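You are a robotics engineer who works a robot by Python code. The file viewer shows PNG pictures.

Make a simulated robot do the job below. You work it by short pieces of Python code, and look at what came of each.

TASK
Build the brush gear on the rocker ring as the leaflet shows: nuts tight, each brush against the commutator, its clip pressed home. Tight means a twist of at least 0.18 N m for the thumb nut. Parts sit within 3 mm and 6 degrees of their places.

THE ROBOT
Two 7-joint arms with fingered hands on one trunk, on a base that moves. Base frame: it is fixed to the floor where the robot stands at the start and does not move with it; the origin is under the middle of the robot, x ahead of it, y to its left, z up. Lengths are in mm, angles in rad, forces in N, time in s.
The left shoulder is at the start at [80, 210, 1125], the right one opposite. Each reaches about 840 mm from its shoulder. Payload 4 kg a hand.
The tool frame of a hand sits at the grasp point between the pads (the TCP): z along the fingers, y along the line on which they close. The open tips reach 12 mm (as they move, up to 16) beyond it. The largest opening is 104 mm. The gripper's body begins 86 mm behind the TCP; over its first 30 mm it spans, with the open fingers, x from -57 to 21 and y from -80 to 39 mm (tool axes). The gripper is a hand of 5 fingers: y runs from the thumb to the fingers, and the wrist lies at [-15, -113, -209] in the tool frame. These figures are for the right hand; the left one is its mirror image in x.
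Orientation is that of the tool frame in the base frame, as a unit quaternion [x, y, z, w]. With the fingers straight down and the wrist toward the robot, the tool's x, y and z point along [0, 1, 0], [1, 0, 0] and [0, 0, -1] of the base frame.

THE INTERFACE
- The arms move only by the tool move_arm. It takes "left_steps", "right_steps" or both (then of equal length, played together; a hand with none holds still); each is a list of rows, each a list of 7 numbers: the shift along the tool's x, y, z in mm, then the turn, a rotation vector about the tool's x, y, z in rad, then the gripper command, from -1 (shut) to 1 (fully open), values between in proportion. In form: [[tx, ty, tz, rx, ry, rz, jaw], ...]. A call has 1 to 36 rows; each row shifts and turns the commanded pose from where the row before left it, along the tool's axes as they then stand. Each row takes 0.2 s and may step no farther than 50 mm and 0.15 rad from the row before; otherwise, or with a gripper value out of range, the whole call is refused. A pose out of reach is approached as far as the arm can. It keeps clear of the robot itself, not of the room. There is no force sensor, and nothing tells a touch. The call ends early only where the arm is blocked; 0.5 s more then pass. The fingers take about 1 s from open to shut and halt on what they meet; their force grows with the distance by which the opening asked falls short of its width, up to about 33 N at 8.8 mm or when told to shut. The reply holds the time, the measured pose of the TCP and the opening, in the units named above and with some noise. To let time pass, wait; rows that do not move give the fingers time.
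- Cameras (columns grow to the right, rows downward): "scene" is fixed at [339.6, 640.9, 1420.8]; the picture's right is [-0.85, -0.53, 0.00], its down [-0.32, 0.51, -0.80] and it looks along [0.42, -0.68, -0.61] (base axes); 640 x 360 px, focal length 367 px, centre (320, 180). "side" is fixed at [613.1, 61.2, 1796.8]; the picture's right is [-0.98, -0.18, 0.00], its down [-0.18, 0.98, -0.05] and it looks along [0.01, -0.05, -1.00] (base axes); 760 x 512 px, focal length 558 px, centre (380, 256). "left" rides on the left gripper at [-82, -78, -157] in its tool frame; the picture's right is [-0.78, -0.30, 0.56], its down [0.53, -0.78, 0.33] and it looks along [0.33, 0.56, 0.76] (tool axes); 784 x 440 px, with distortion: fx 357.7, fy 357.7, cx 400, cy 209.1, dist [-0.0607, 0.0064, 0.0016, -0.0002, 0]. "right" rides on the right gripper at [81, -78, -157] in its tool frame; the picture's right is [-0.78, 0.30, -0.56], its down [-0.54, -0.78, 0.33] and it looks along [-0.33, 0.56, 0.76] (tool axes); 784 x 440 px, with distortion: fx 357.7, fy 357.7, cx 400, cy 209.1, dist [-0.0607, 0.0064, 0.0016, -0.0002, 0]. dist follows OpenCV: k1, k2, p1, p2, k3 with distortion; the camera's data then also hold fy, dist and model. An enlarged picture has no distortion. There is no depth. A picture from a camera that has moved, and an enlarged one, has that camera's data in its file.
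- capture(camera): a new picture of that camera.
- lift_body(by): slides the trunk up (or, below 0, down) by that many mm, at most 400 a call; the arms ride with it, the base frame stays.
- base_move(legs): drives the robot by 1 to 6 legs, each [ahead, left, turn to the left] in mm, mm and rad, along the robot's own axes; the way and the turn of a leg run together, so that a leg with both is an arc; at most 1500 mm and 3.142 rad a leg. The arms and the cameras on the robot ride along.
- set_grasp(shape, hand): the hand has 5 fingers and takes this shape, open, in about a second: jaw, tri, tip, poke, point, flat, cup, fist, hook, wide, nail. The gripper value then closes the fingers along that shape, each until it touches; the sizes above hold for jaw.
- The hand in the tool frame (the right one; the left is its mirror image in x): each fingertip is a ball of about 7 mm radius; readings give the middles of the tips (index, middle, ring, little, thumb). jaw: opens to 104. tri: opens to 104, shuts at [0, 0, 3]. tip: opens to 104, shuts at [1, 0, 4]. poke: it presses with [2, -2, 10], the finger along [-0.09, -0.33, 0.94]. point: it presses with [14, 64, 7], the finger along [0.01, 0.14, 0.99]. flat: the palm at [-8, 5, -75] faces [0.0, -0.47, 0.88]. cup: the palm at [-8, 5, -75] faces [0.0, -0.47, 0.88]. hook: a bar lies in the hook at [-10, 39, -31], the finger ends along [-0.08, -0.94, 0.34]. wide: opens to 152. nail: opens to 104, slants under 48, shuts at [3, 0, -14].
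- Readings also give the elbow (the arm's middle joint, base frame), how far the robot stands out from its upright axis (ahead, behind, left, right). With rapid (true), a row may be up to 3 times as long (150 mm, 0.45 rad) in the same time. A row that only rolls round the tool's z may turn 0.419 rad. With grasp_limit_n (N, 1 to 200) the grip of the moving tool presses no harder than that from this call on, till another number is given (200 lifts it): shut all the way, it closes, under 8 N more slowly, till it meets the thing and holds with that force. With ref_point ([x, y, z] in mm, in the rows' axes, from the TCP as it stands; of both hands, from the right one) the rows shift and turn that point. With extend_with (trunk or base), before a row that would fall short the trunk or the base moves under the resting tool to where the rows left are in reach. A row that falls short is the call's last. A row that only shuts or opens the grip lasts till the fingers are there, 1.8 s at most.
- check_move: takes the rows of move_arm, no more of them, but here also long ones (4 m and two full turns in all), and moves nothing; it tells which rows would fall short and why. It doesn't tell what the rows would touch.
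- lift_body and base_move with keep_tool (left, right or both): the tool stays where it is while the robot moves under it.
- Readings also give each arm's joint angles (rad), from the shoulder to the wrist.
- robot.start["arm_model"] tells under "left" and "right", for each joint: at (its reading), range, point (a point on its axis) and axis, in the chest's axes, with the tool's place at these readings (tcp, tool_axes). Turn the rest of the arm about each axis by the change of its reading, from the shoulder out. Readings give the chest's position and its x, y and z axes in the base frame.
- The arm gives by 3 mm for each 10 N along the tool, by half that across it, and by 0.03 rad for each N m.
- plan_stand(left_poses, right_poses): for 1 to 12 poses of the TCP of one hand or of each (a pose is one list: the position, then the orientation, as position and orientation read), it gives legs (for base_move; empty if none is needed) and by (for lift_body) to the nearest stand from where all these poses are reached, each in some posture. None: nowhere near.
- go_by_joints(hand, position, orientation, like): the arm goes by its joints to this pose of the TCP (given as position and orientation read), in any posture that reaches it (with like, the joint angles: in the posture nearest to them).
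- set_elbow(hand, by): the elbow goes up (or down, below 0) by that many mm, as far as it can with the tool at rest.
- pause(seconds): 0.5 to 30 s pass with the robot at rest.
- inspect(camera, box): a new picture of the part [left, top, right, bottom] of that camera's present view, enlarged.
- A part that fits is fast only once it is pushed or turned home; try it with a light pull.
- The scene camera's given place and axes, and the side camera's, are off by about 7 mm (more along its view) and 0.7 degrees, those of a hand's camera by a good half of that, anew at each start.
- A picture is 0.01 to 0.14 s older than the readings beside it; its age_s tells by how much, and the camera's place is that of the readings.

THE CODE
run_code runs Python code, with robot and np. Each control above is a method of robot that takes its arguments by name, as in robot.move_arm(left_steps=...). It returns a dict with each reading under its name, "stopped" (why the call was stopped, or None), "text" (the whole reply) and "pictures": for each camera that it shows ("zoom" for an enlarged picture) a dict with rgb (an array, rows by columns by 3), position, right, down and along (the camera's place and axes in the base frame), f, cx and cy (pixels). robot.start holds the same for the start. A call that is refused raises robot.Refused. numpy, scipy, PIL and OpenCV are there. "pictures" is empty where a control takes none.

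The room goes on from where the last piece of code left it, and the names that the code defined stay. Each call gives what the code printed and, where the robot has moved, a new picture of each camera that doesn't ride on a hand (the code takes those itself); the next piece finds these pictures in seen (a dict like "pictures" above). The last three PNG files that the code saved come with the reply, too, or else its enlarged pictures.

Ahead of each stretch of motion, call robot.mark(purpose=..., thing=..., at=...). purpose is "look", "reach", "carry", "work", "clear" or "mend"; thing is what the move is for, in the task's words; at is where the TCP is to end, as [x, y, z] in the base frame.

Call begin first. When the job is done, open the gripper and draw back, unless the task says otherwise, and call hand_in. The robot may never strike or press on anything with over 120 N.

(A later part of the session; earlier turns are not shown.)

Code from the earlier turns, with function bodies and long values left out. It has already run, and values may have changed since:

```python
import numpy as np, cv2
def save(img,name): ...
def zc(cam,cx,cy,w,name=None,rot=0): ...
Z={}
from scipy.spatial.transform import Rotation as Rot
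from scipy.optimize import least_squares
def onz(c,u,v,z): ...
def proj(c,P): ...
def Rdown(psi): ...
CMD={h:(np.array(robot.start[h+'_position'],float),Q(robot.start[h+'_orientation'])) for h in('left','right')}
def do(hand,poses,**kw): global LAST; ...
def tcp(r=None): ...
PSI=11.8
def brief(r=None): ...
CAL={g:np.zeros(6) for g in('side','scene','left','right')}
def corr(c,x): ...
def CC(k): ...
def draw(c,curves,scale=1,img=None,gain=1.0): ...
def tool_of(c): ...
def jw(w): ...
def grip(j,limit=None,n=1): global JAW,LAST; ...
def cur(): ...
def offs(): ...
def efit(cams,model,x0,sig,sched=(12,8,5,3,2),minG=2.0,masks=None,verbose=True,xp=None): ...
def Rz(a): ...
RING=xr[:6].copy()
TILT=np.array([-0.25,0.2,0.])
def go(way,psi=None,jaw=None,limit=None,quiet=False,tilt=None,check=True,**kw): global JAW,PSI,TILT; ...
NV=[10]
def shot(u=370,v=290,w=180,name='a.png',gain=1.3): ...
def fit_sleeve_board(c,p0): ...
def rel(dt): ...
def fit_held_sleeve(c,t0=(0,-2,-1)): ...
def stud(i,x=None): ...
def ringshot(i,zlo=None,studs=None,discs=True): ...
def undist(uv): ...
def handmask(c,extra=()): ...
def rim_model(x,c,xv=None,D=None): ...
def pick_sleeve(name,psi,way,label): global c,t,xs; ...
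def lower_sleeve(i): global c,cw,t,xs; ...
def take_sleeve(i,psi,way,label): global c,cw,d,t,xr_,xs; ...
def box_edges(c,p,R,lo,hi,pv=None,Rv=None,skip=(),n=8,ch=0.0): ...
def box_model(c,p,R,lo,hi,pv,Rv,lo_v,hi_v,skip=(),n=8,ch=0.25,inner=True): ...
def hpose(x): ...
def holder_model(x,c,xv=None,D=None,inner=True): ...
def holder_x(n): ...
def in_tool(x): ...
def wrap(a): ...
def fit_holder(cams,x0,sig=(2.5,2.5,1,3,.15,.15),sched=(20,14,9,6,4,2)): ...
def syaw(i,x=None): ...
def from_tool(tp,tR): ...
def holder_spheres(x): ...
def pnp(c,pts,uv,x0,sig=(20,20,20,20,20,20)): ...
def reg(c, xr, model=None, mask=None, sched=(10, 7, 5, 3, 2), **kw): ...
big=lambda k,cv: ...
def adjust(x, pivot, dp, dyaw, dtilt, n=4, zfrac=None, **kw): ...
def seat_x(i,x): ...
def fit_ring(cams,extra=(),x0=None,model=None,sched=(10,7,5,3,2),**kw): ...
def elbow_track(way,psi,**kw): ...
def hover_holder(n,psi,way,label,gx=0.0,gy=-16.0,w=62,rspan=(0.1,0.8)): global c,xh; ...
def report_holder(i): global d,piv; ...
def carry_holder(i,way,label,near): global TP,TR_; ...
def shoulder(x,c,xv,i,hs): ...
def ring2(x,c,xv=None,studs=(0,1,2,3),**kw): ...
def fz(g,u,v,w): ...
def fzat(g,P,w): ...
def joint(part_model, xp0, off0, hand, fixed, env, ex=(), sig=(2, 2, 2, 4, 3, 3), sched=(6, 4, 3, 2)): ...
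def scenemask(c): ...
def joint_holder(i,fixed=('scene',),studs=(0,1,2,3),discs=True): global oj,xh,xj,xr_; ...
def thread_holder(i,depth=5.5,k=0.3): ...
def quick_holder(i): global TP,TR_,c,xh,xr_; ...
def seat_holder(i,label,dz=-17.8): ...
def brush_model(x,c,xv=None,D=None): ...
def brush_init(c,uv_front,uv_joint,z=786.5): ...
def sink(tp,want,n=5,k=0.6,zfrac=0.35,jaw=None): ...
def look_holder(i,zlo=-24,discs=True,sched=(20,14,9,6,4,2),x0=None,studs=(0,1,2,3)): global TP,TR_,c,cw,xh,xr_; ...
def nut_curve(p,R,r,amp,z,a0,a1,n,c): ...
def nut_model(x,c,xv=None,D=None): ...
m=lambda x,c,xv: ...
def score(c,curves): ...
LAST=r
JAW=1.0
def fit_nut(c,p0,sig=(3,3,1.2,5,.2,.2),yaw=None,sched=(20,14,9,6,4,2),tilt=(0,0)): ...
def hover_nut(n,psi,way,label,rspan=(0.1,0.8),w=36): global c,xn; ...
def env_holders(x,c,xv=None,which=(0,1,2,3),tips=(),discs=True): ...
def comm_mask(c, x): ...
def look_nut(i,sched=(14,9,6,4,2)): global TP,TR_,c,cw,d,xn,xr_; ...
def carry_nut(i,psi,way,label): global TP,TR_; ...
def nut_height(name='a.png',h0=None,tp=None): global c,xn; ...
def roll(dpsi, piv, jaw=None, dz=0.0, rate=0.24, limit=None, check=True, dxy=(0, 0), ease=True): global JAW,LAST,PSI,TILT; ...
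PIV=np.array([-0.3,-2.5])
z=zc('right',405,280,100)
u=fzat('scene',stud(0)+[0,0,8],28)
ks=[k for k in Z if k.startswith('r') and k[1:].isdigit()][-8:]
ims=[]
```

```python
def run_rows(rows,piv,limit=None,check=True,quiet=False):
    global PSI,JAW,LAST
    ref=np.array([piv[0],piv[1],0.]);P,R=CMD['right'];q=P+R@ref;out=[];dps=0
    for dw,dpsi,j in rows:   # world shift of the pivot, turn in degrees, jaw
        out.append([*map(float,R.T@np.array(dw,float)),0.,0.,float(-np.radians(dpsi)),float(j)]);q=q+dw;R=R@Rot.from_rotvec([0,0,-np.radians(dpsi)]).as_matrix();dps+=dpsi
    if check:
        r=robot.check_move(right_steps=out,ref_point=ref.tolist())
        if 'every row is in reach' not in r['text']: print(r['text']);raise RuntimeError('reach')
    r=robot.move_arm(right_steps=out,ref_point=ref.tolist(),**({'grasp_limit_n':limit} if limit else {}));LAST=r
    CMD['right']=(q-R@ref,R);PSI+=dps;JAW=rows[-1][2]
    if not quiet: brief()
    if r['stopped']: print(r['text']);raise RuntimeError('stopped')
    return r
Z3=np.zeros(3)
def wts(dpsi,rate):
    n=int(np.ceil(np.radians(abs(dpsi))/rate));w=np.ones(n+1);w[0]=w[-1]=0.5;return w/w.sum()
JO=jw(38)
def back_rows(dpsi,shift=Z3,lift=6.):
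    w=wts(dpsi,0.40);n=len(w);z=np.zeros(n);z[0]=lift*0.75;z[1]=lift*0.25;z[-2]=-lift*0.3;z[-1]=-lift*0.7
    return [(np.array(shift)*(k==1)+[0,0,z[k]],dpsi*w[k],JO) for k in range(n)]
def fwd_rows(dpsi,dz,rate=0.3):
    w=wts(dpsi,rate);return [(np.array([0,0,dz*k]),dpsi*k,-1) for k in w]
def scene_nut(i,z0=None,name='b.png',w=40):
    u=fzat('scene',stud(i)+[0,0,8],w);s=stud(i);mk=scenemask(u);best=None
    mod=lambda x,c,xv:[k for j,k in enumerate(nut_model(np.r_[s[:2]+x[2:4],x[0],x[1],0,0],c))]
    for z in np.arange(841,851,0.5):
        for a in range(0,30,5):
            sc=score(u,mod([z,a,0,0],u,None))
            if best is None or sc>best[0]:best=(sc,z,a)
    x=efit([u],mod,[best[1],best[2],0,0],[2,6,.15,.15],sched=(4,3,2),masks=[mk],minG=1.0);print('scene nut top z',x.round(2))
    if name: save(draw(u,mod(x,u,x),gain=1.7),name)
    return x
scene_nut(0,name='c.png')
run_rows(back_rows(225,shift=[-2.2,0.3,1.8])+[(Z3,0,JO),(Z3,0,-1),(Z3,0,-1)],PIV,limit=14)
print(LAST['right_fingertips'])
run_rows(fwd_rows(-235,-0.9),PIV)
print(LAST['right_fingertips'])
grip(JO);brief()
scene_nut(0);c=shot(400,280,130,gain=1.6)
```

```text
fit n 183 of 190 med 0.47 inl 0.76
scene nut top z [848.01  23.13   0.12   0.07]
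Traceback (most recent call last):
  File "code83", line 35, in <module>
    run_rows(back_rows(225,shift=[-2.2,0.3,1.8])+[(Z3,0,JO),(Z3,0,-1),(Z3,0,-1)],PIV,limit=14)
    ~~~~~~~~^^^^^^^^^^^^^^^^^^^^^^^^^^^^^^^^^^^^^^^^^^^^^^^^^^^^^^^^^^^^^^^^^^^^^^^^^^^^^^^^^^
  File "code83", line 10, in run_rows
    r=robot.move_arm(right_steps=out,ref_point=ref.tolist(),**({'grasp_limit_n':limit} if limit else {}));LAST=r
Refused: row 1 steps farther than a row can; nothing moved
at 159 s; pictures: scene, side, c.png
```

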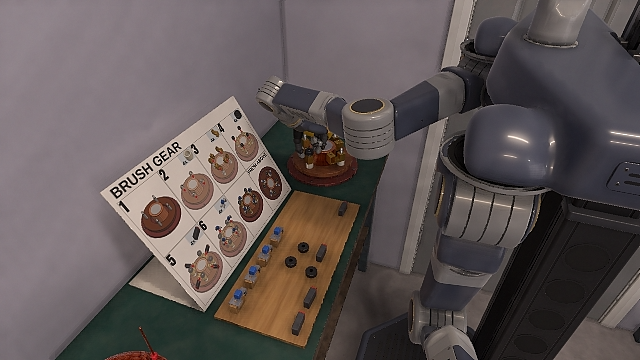

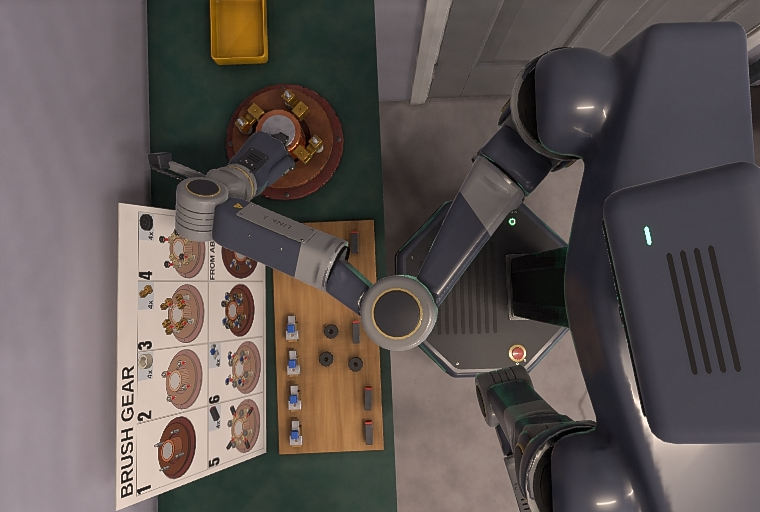

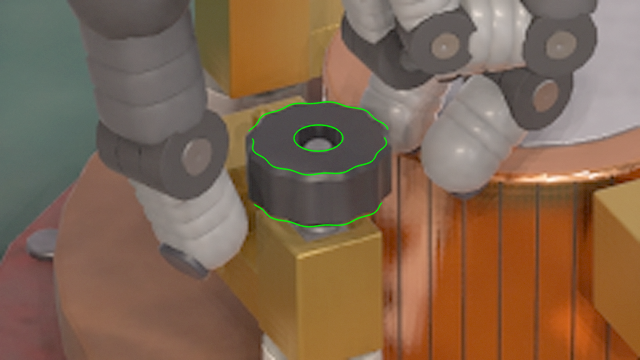

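```python
def split(dpsi,rate,e=8.0):
    s=np.sign(dpsi);n=int(np.ceil(np.radians(abs(dpsi)-2*e)/rate));return [s*e]+[(dpsi-2*s*e)/n]*n+[s*e]
def back_rows(dpsi,shift=Z3,lift=6.):
    w=split(dpsi,0.41);rows=[(Z3,a,JO) for a in w];rows[0]=(np.array(shift)+[0,0,lift],w[0],JO);rows[-1]=(np.array([0,0,-lift]),w[-1],JO);return rows
def fwd_rows(dpsi,dz,rate=0.3):
    w=split(dpsi,rate);rows=[(Z3,a,-1) for a in w];rows[0]=(np.array([0,0,dz/2]),w[0],-1);rows[-1]=(np.array([0,0,dz/2]),w[-1],-1);return rows
run_rows(back_rows(225,shift=[-2.2,0.3,1.8])+[(Z3,0,JO),(Z3,0,-1),(Z3,0,-1)],PIV,limit=14)
print(LAST['right_fingertips'])
run_rows(fwd_rows(-235,-0.9),PIV)
print(LAST['right_fingertips'])
grip(JO);brief()
scene_nut(0);c=shot(400,280,130,gain=1.6)
```

```text
t 164.0 P [ 838.3 -104.3  843.4] err [-2.8  0.3 -0.9] rot err deg [ 0.5  -0.12 -0.29] w 17.6 tips [9.2, 13.6, 3.8] [-0.2, -20.8, 3.9] elbow [679.2, 0.3, 1096.8] q [-0.36  1.46  1.69  1.24 -1.2  -2.01 -2.64]
[[9.2, 13.6, 3.8], [-9.2, 13.9, 4.3], [-25.3, -6.7, -61.1], [-35.8, -7.7, -67.1], [-0.2, -20.8, 3.9]]
t 167.6 P [ 840.2 -108.2  844.1] err [-1.2  0.8  0.7] rot err deg [-0.17 -0.19 -0.27] w 17.6 tips [9.2, 13.6, 3.8] [-0.2, -19.9, 2.3] elbow [594.6, 76.9, 1091.8] q [-0.75  1.47  1.67  1.16 -2.12 -1.65  1.9 ]
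[[9.2, 13.6, 3.8], [-9.2, 13.9, 4.3], [-25.1, -5.3, -66.1], [-36.9, -5.1, -71.2], [-0.2, -19.9, 2.3]]
grip w 39.2 [[8.7, 26.8, 4.3], [-8.7, 26.9, 4.3], [0.2, -27.7, 3.0]] None
t 169.1 P [ 839.6 -109.   845. ] err [-1.8  0.   1.6] rot err deg [ 0.11 -0.03 -0.27] w 39.2 tips [8.7, 26.8, 4.3] [0.2, -27.7, 3.0] elbow [595.5, 80.6, 1093.8] q [-0.75  1.47  1.67  1.16 -2.12 -1.65  1.9 ]
fit n 179 of 190 med 0.5 inl 0.73
scene nut top z [847.19   0.39   0.08   0.05]
at 169 s; pictures: scene, side, b.png, a.png
```

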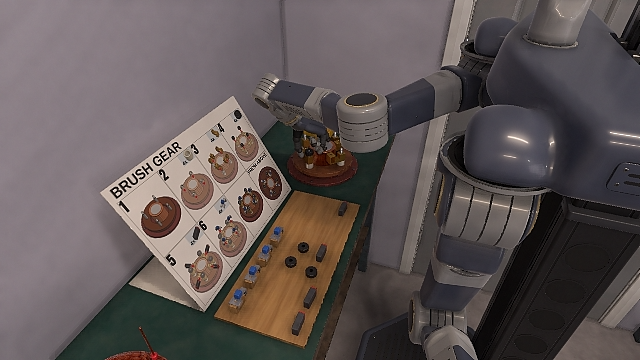

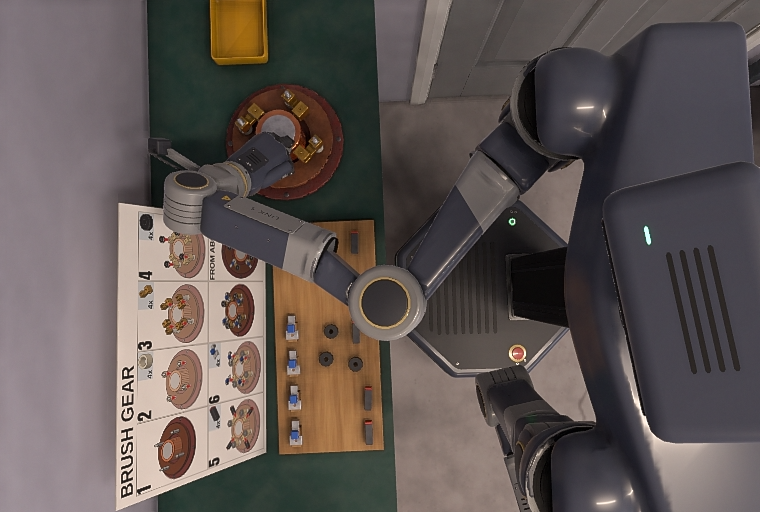

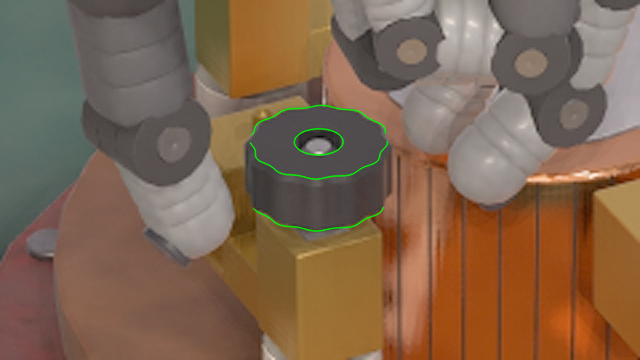

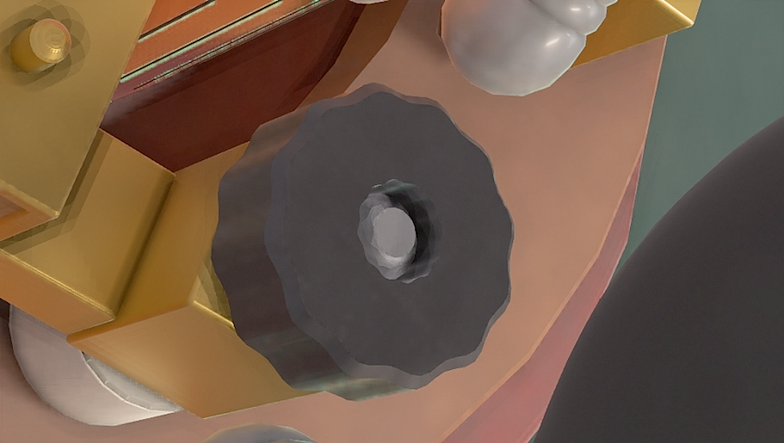

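```python
def cycle(stroke=235,dz=-0.65,limit=14,shift=Z3,back=None):
    run_rows(back_rows(stroke if back is None else back,shift=shift)+[(Z3,0,JO),(Z3,0,-1),(Z3,0,-1)]+fwd_rows(-stroke,dz),PIV,limit=limit)
    tips=np.array(LAST['right_fingertips'])[[0,1,4]].tolist();w=LAST['right_width']
    run_rows([(Z3,0,JO)],PIV,quiet=True,check=False);print('   gripped tips',tips,w)
for k in range(3):
    cycle();x=scene_nut(0,name='abc'[k]+'.png')
```

```text
t 178.0 P [ 839.8 -108.6  844.1] err [-1.6  0.4  1.4] rot err deg [-0.14 -0.08 -0.27] w 16.3 tips [9.3, 11.6, 3.5] [-0.9, -20.0, 3.6] elbow [592.8, 75.9, 1088.3] q [-0.75  1.45  1.66  1.16 -2.11 -1.66  1.91]
   gripped tips [[9.3, 11.6, 3.5], [-8.6, 13.5, 4.0], [-0.9, -20.0, 3.6]] 16.3
fit n 181 of 190 med 0.51 inl 0.77
scene nut top z [846.38  12.52   0.1    0.05]
t 187.9 P [ 841.2 -108.5  842.7] err [-0.2  0.5  0.6] rot err deg [ 0.08 -0.14 -0.38] w 17.2 tips [9.8, 12.7, 4.3] [-1.1, -19.8, 2.4] elbow [596.8, 77.1, 1092.4] q [-0.75  1.45  1.66  1.16 -2.1  -1.65  1.91]
   gripped tips [[9.8, 12.7, 4.3], [-8.9, 13.5, 2.6], [-1.1, -19.8, 2.4]] 17.2
fit n 178 of 190 med 0.49 inl 0.78
scene nut top z [845.6   20.25   0.12   0.06]
t 198.1 P [ 840.3 -107.6  840.4] err [-1.1  1.4 -1. ] rot err deg [-0.28 -0.16 -0.27] w 16.1 tips [9.0, 11.1, 3.7] [-1.4, -20.5, 3.2] elbow [593.6, 76.4, 1092.6] q [-0.75  1.46  1.68  1.16 -2.13 -1.64  1.92]
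   gripped tips [[9.0, 11.1, 3.7], [-8.9, 14.1, 3.5], [-1.4, -20.5, 3.2]] 16.1
fit n 185 of 190 med 0.47 inl 0.76
scene nut top z [844.82  22.96   0.1    0.05]
at 200 s; pictures: scene, side, a.png, b.png, c.png
```

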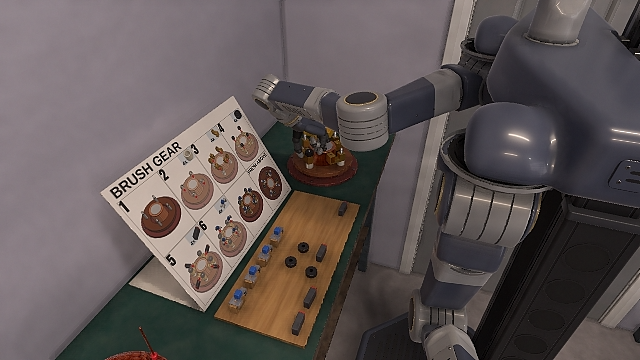

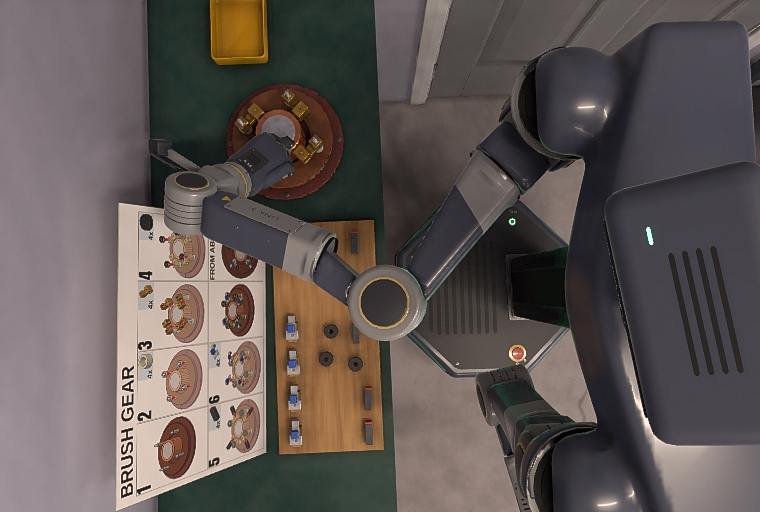

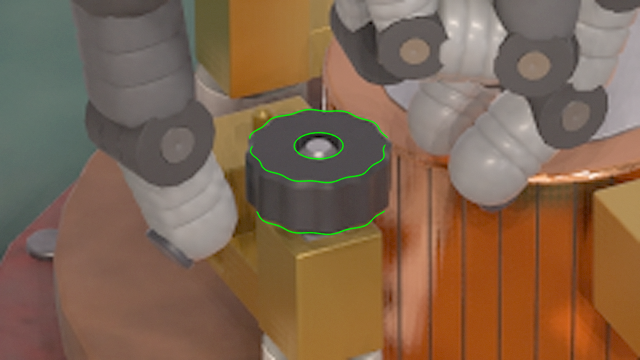

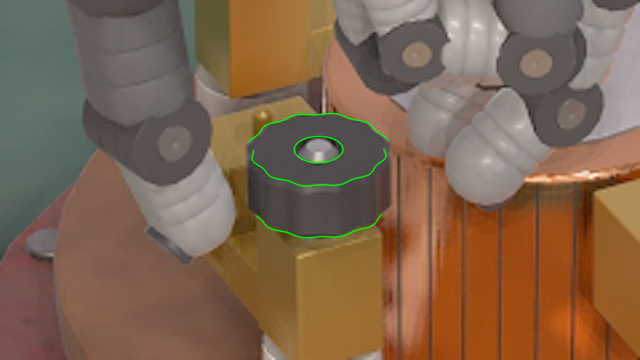

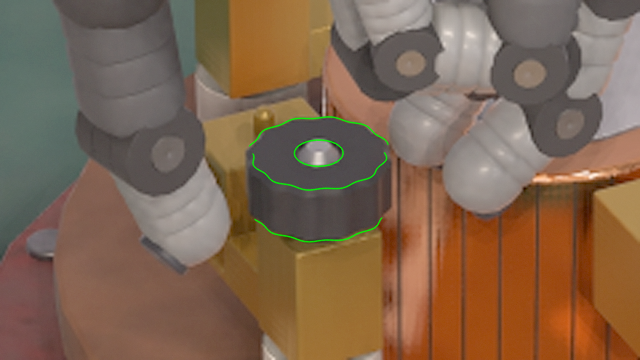

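```python
cycle(dz=-0.4,shift=[0,0,0.8]);x=scene_nut(0,name='a.png');c=shot(400,280,130,name='b.png',gain=1.6)
```

```text
t 207.8 P [ 841.  -110.   842.1] err [-0.4 -1.   0.3] rot err deg [-0.2  -0.3  -0.38] w 15.1 tips [8.9, 10.9, 3.8] [-0.7, -19.5, 3.3] elbow [596.6, 76.4, 1093.6] q [-0.75  1.45  1.67  1.16 -2.11 -1.64  1.91]
   gripped tips [[8.9, 10.9, 3.8], [-8.8, 14.0, 3.8], [-0.7, -19.5, 3.3]] 15.1
fit n 172 of 190 med 0.5 inl 0.71
scene nut top z [844.04   4.67   0.05   0.02]
at 209 s; pictures: scene, side, a.png, b.png
```

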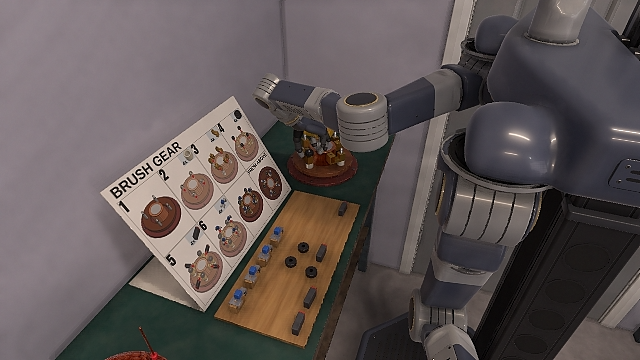

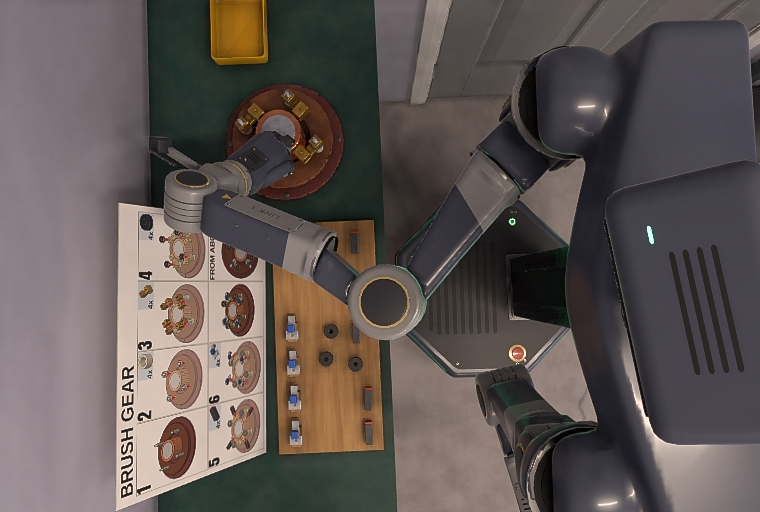

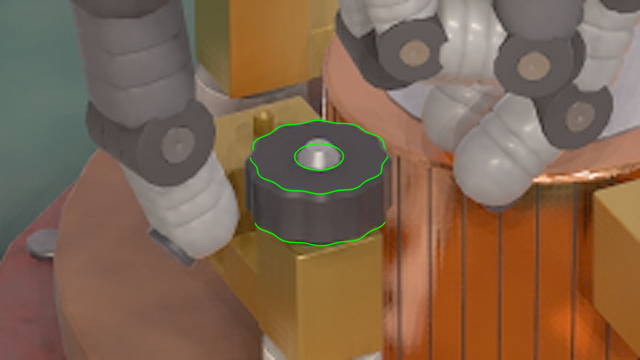

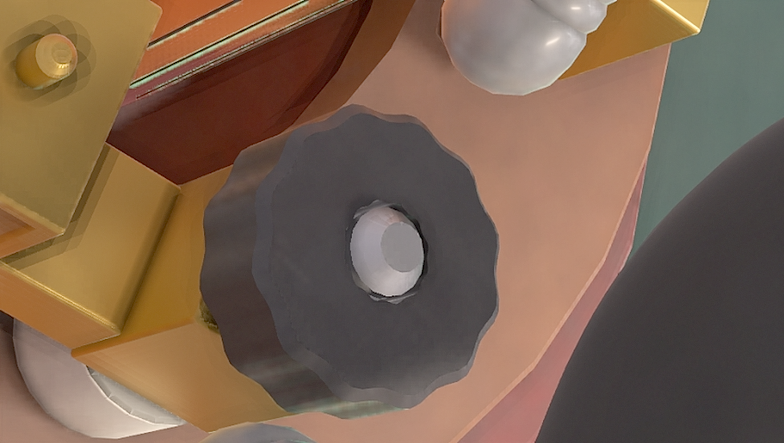

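```python
cycle(dz=-0.3,limit=22);x=scene_nut(0,name='a.png');c=shot(400,280,130,name='b.png',gain=1.6)
```

```text
t 217.8 P [ 833.4 -113.1  842. ] err [-8.  -4.1  0.5] rot err deg [-0.27  0.31 -0.85] w 4.1 tips [10.1, 6.5, 2.7] [-10.1, 4.8, -5.0] elbow [595.2, 77.4, 1090.5] q [-0.75  1.46  1.68  1.17 -2.13 -1.65  1.91]
   gripped tips [[10.1, 6.5, 2.7], [-8.1, 7.8, 1.6], [-10.1, 4.8, -5.0]] 4.1
fit n 117 of 190 med 0.52 inl 0.78
scene nut top z [843.88  -1.51  -0.06  -0.05]
at 219 s; pictures: scene, side, a.png, b.png
```

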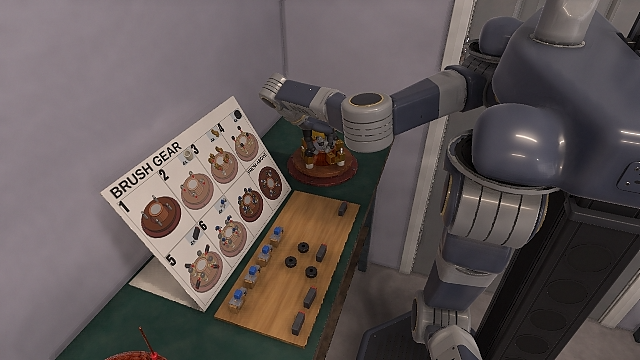

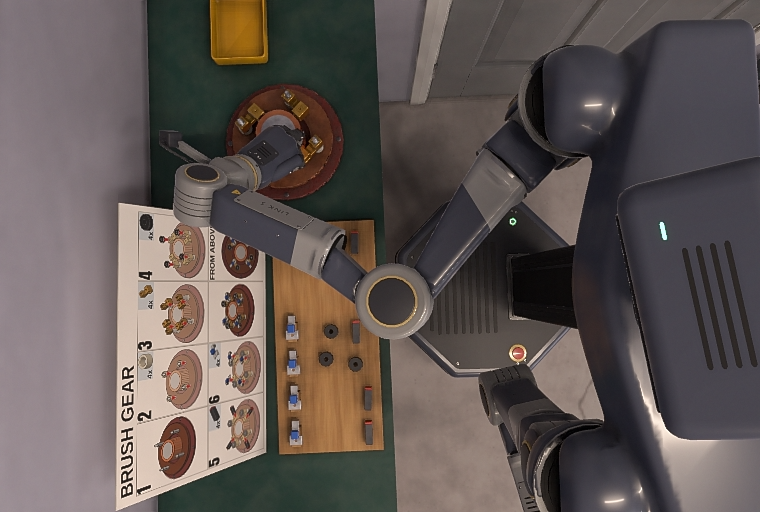

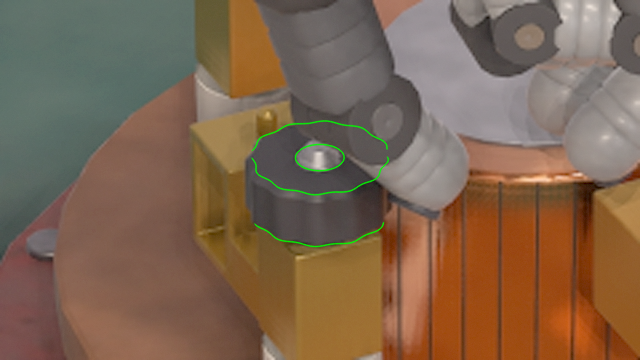

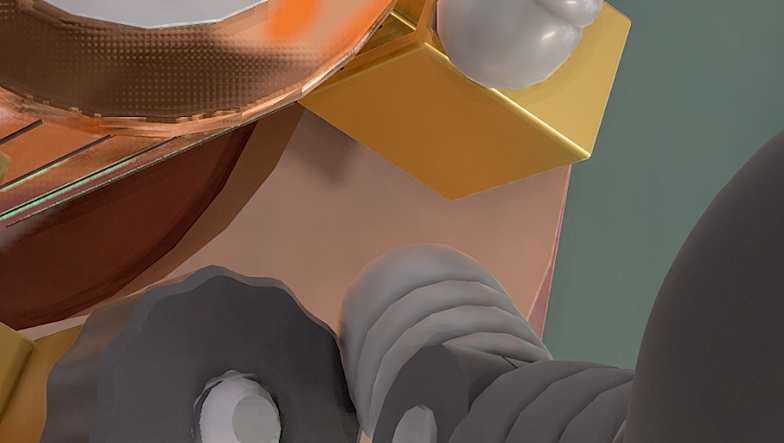

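```python
print(LAST['text']);print(cur(),PSI)
u=fzat('scene',stud(0)+[0,0,20],80);save(draw(u,[],gain=1.5),'a.png')
c=shot(380,290,330,name='b.png',gain=1.5);print(tool_of(Z['r%d'%NV[0]])[0])
```

```text
t: 219.3
left_position: [369.7, 459.1, 751.0]
left_orientation: [0.63, 0.776, 0.001, 0.0]
left_width: 103.6
left_shape: jaw
left_fingertips: [[-5.1, 57.9, 3.0], [10.8, 58.6, 3.6], [27.3, 60.9, 0.2], [43.0, 56.6, -18.8], [0.8, -59.5, 2.1]]
left_joint angles: [1.604, -0.03, 0.157, 2.002, 0.71, -2.002, -1.463]
left_elbow: [364.2, 204.0, 821.2]
right_position: [823.8, -122.6, 845.7]
right_orientation: [0.964, -0.267, -0.006, 0.008]
right_width: 36.3
right_shape: tri
right_fingertips: [[9.5, 26.6, 4.1], [-8.1, 28.2, 3.6], [-25.4, -7.0, -55.6], [-35.7, -7.6, -61.9], [-6.9, -7.7, -0.7]]
right_joint angles: [-0.756, 1.459, 1.681, 1.196, -2.142, -1.646, 1.885]
right_elbow: [595.1, 77.6, 1092.6]
right joints allow a turn about the tool's z of: [1.222, -1.396]
trunk travel left (down, up): [-500.0, 340.0]
robot x, y, heading: [315.5, 10.5, 0.207]
stands out: [592.0, 270.0, 492.0, 302.0]
chest position: [313.0, 9.0, 1122.6]
chest axes: [[0.9789, 0.2044, 0.0049], [-0.2044, 0.9789, 0.0006], [-0.0047, -0.0016, 1.0]]
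[ 841.43272982 -109.02344728  841.50236345] -119.99999999999949
[ 823.39239644 -122.15624824  844.93647925]
at 219 s; pictures: a.png, b.png
```

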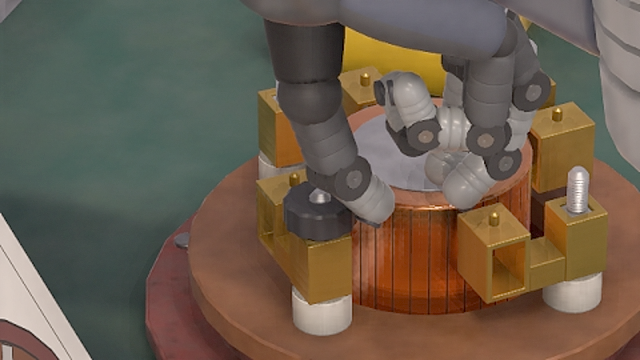

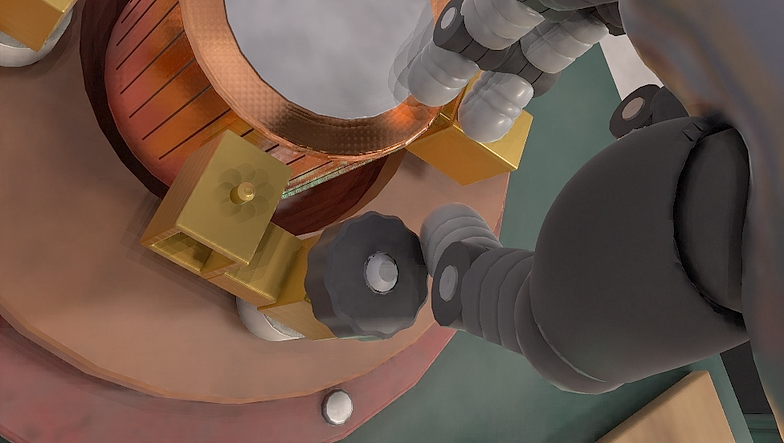

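```python
robot.mark(purpose='mend',thing='first thumb nut, free the thumb',at=[824,-122,866])
p0=cur();R0=CMD['right'][1];q=p0+[-17,-14,4]
do('right',[(q,R0,jw(4)),(q+[0,0,2],R0,jw(4)),(q+[0,0,10],R0,jw(4)),(q+[0,0,20],R0,jw(4))]);JAW=jw(4);brief()
print(LAST['chest position'],LAST['robot x, y, heading'],LAST['right_fingertips'])
x=scene_nut(0,name='a.png');c=shot(380,290,330,name='b.png',gain=1.5)
```

```text
t 220.6 P [ 821.  -122.9  864.1] err [-3.4  0.1 -1.4] rot err deg [ 0.14  0.08 -0.38] w 4.9 tips [9.9, 7.1, 2.9] [0.9, 0.2, 0.1] elbow [585.5, 85.8, 1103.8] q [-0.79  1.51  1.67  1.28 -2.16 -1.62  1.83]
[319.9, 13.1, 1124.7] [315.8, 10.7, 0.207] [[9.9, 7.1, 2.9], [-8.8, 6.1, 2.3], [-25.4, -7.3, -58.9], [-36.6, -8.1, -66.0], [0.9, 0.2, 0.1]]
fit n 167 of 190 med 0.57 inl 0.72
scene nut top z [843.68   0.24   0.03   0.01]
at 221 s; pictures: scene, side, a.png, b.png
```

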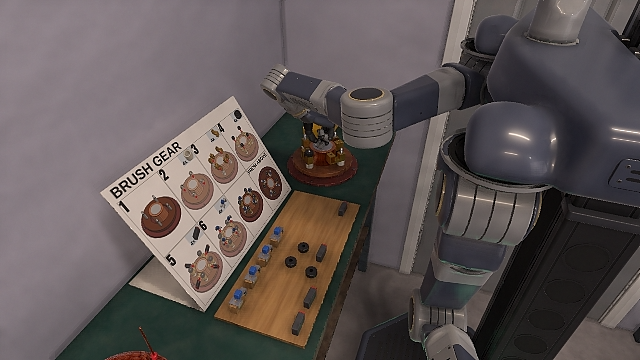

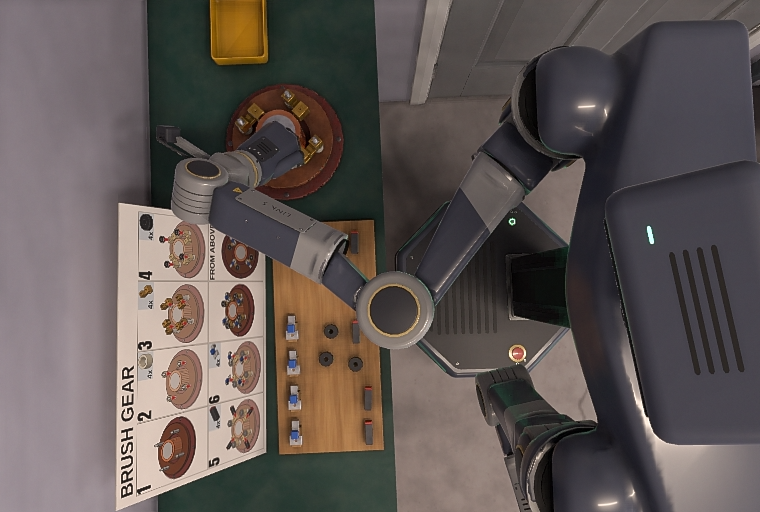

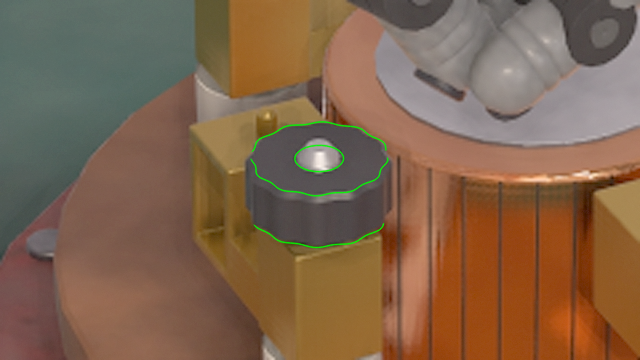

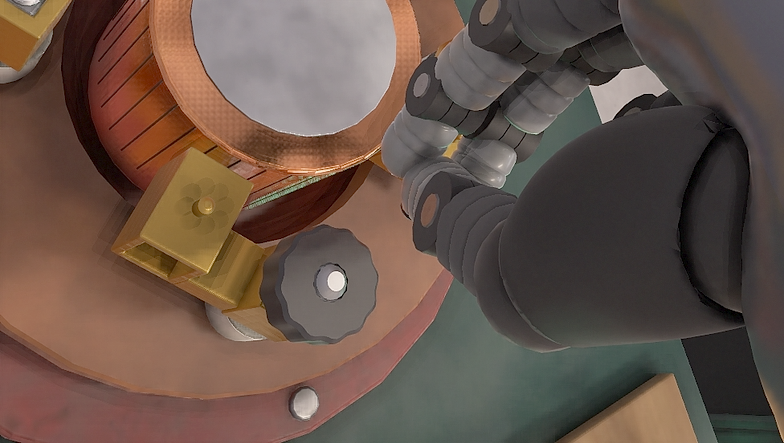

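```python
piv_w=p0+R0@np.r_[PIV,0]
def at_nut(pw,psi): return pw-Rdown(psi)@np.r_[PIV,0]
tg=at_nut(piv_w+[0,0,0.3],-70)
robot.mark(purpose='work',thing='first thumb nut, tighten',at=list(tg))
go([tg+[0,0,22],tg+[0,0,12],tg],-70,JO,jspan=(0,0.05),rspan=(0,0.7),minn=10)
def yawlag():
    P,R=tcp();return np.degrees(Rot.from_matrix(R@CMD['right'][1].T).as_rotvec())[2]
def tstate(tag=''):
    cc=robot.capture(camera='right')['pictures']['right'];Rc=tool_of(cc)[1];ycam=np.degrees(Rot.from_matrix(Rc@CMD['right'][1].T).as_rotvec())[2]
    print(tag,'psi',round(PSI,1),'lag',round(yawlag(),2),'cam lag',round(ycam,2),'err',offs().round(1),'tips',np.array(LAST['right_fingertips'])[[0,1,4]].tolist(),'w',LAST['right_width'],'q',LAST['right_joint angles'][4:])
tstate('open')
run_rows([(Z3,0,-1),(Z3,0,-1),(Z3,0,-1)],PIV,limit=22,quiet=True);tstate('shut')
ims=[draw(shot(395,280,150,name=None),[],gain=1.7)]
for k in range(2):
    run_rows([(Z3,-3,-1),(Z3,-3,-1)],PIV,quiet=True);tstate('turn');ims.append(draw(shot(395,280,150,name=None),[],gain=1.7))
save(np.vstack(ims),'a.png');scene_nut(0)
```

```text
t 222.9 P [ 840.6 -109.2  842.8] err [-3.  -0.2  1. ] rot err deg [ 0.13 -0.09 -0.55] w 37.8 tips [8.8, 26.3, 4.0] [-0.1, -28.1, 2.8] elbow [515.6, 112.7, 1096.7] q [-1.04  1.45  1.73  1.58 -2.01 -1.04  1.08]
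open psi -70 lag -0.55 cam lag -0.51 err [-3.  -0.2  1. ] tips [[8.8, 26.3, 4.0], [-9.2, 26.4, 3.5], [-0.1, -28.1, 2.8]] w 37.8 q [-2.012, -1.045, 1.077]
shut psi -70 lag -0.55 cam lag -0.55 err [-1.8  0.8  0.6] tips [[9.3, 10.7, 3.1], [-8.6, 11.9, 2.7], [0.2, -21.3, 3.6]] w 14.1 q [-2.011, -1.045, 1.079]
turn psi -76 lag -0.11 cam lag -0.19 err [-1.2  1.   0.6] tips [[9.3, 10.7, 3.1], [-8.5, 12.0, 4.3], [-2.5, -21.9, 1.3]] w 14.5 q [-2.066, -1.115, 1.192]
turn psi -82 lag -0.32 cam lag -0.24 err [-0.8  1.1  0.4] tips [[9.9, 10.0, 4.3], [-9.2, 12.6, 3.9], [-3.3, -21.1, 2.4]] w 14.6 q [-2.086, -1.204, 1.3]
fit n 100 of 190 med 0.45 inl 0.83
scene nut top z [843.82   0.88   0.17   0.11]
at 227 s; pictures: scene, side, a.png, b.png
```

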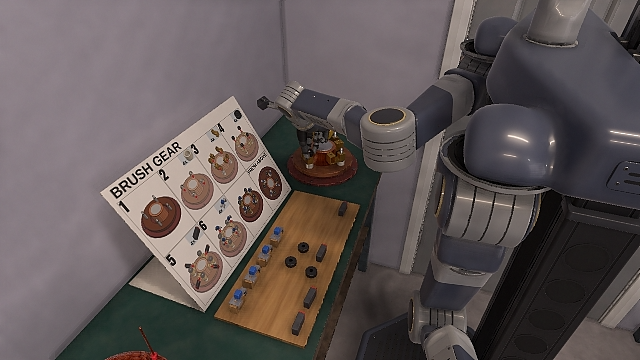

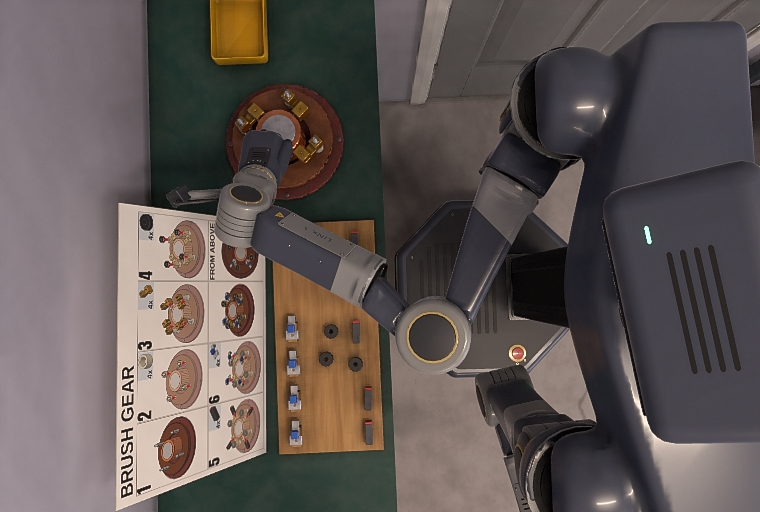

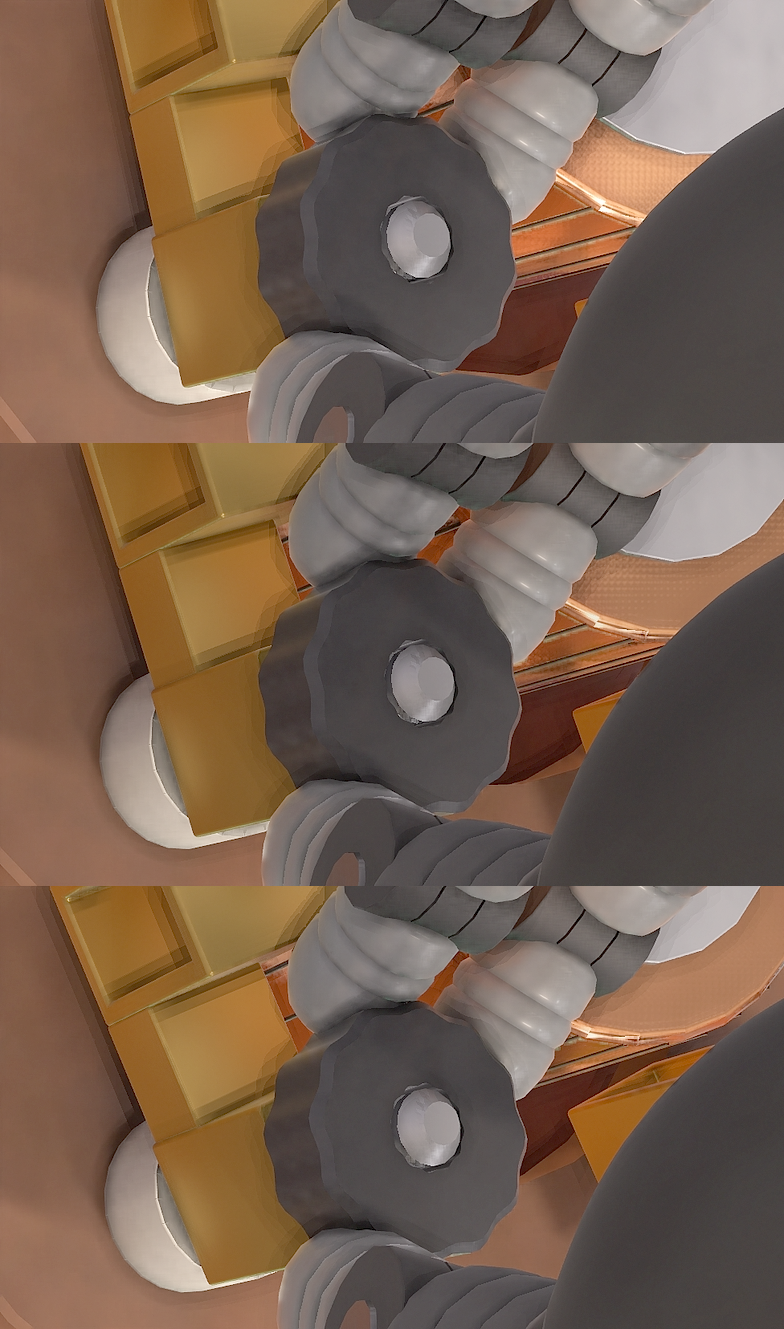

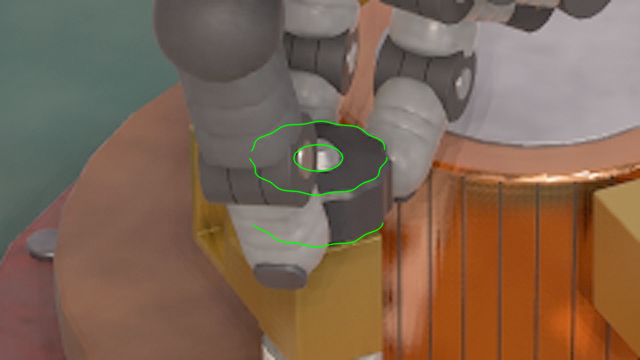

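```python
run_rows([(Z3,0,-1),(Z3,0,-1)],PIV,limit=200,quiet=True);tstate('full')
ims=[draw(shot(395,280,150,name=None),[],gain=1.7)];ks=['r%d'%NV[0]]
run_rows([(Z3,-2.5,-1),(Z3,-2.5,-1)],PIV,quiet=True);tstate('turn');ims.append(draw(shot(395,280,150,name=None),[],gain=1.7));ks.append('r%d'%NV[0])
save(np.vstack(ims),'a.png');scene_nut(0)
```

```text
full psi -82 lag -0.32 cam lag -0.42 err [-2.5  0.6  0.6] tips [[12.3, 8.9, 4.3], [-9.4, 12.4, 3.2], [-2.0, -19.8, 2.0]] w 12.2 q [-2.086, -1.206, 1.3]
turn psi -87.0 lag 0.21 cam lag -0.11 err [-1.8  0.7  0.6] tips [[10.2, 8.8, 4.4], [-10.5, 12.2, 3.7], [-3.5, -19.2, 1.7]] w 11.7 q [-2.115, -1.243, 1.393]
fit n 94 of 190 med 0.45 inl 0.8
scene nut top z [843.83  -0.27   0.16   0.1 ]
at 228 s; pictures: scene, side, a.png, b.png
```

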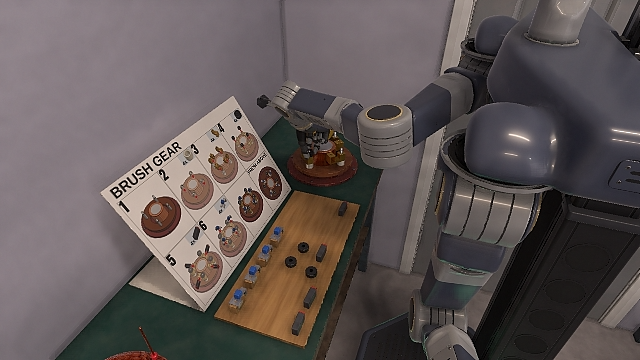

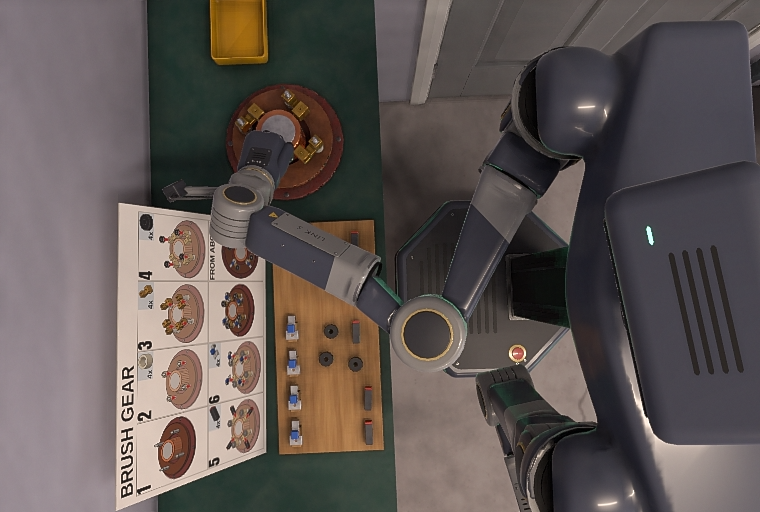

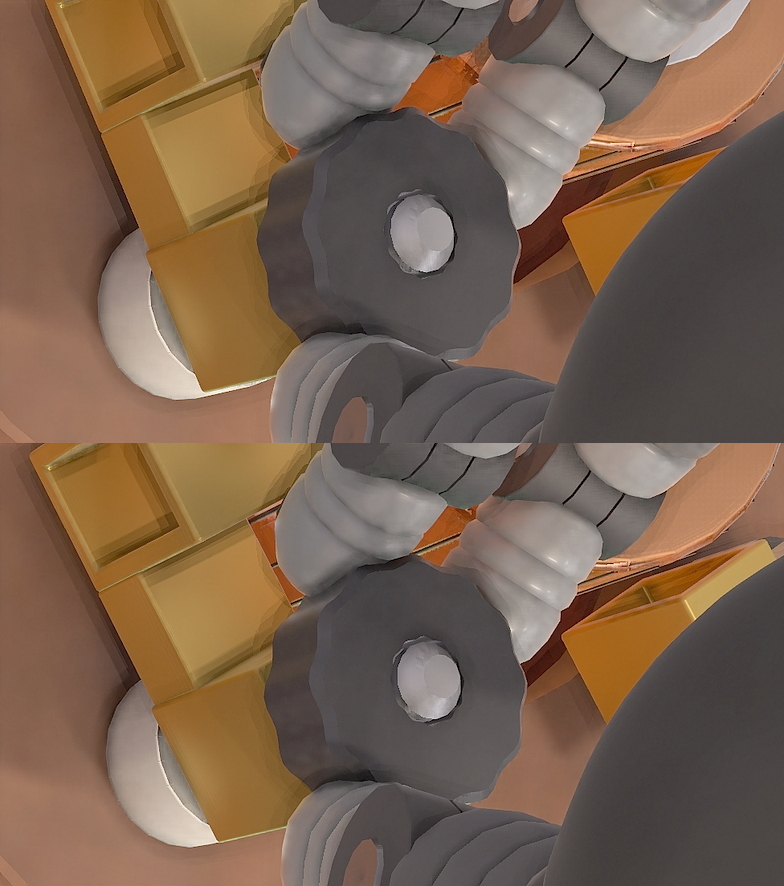

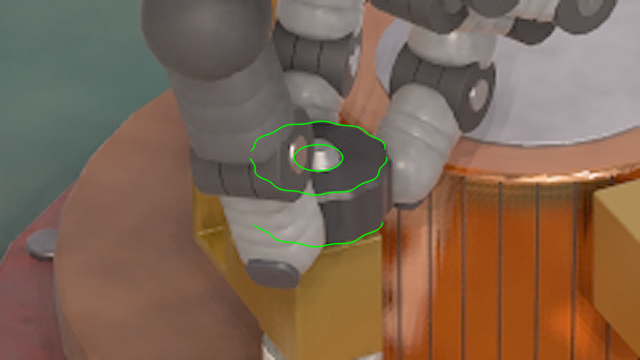

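```python
def widepic(): 
    return corr(zc('right',250,250,420),CAL['right'])
def relrot(ca,cb):
    # rotation of the hand about the vertical between two hand pictures, from tracked features
    ga=cv2.cvtColor(ca['rgb'],cv2.COLOR_RGB2GRAY);gb=cv2.cvtColor(cb['rgb'],cv2.COLOR_RGB2GRAY)
    cl=cv2.createCLAHE(3,(6,6));ga=cl.apply(ga);gb=cl.apply(gb)
    P,R=tool_of(Z['r%d'%NV[0]]);m=(~handmask(ca,[(P+R@[0,-2,2],26)])).astype(np.uint8)
    p=cv2.goodFeaturesToTrack(ga,300,0.02,8,mask=m);q,st,_=cv2.calcOpticalFlowPyrLK(ga,gb,p,None,winSize=(25,25),maxLevel=3);p=p[st==1];q=q[st==1]
    # depth from rough heights: bench/board 760, flange 768, ring 792, holders 825
    W=[]
    for uv in p:
        X=onz(ca,*uv,825);r=np.hypot(*(X[:2]-RING[:2]))
        if r>75:
            X=onz(ca,*uv,792);r=np.hypot(*(X[:2]-RING[:2]))
            if r>95: X=onz(ca,*uv,765)
        W.append(X)
    W=np.array(W)
    f=lambda x:(proj(ca,(W-P)@Rot.from_rotvec(np.radians(x[3:])).as_matrix()+P-x[:3])-q).ravel()
    s=least_squares(f,np.zeros(6),loss='cauchy',f_scale=0.3);print('hand moved',s.x[:3].round(2),'turned deg',s.x[3:].round(3),'n',len(W),'med',np.median(np.abs(s.fun)).round(2));return s.x
run_rows([(Z3,-2.5,-1),(Z3,-2.5,-1)],PIV,quiet=True);tstate('turn');i1=draw(shot(395,280,150,name=None),[],gain=1.7);wa=widepic();scene_nut(0,name=None)
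run_rows([(Z3,0,JO)],PIV,quiet=True);tstate('open');i2=draw(shot(395,280,150,name=None),[],gain=1.7);wb=widepic()
relrot(wa,wb);save(np.vstack([i1,i2]),'a.png');scene_nut(0)
```

```text
turn psi -92.0 lag 0.51 cam lag 0.46 err [0.9 0.5 0.6] tips [[7.7, 10.7, 4.4], [-10.1, 12.7, 4.7], [-3.7, -20.9, 2.1]] w 12.1 q [-2.121, -1.307, 1.464]
fit n 119 of 190 med 0.47 inl 0.77
scene nut top z [843.82  27.41   0.16   0.1 ]
open psi -92.0 lag -0.41 cam lag -0.57 err [-1.7  1.4  1.1] tips [[9.4, 25.3, 3.0], [-8.4, 26.4, 3.4], [-0.8, -28.1, 3.2]] w 40.0 q [-2.122, -1.323, 1.478]
hand moved [-1.62  0.93  0.87] turned deg [ 0.039  0.129 -0.905] n 205 med 0.23
fit n 164 of 190 med 0.59 inl 0.76
scene nut top z [843.7   -1.67   0.03   0.02]
at 231 s; pictures: scene, side, a.png, b.png
```

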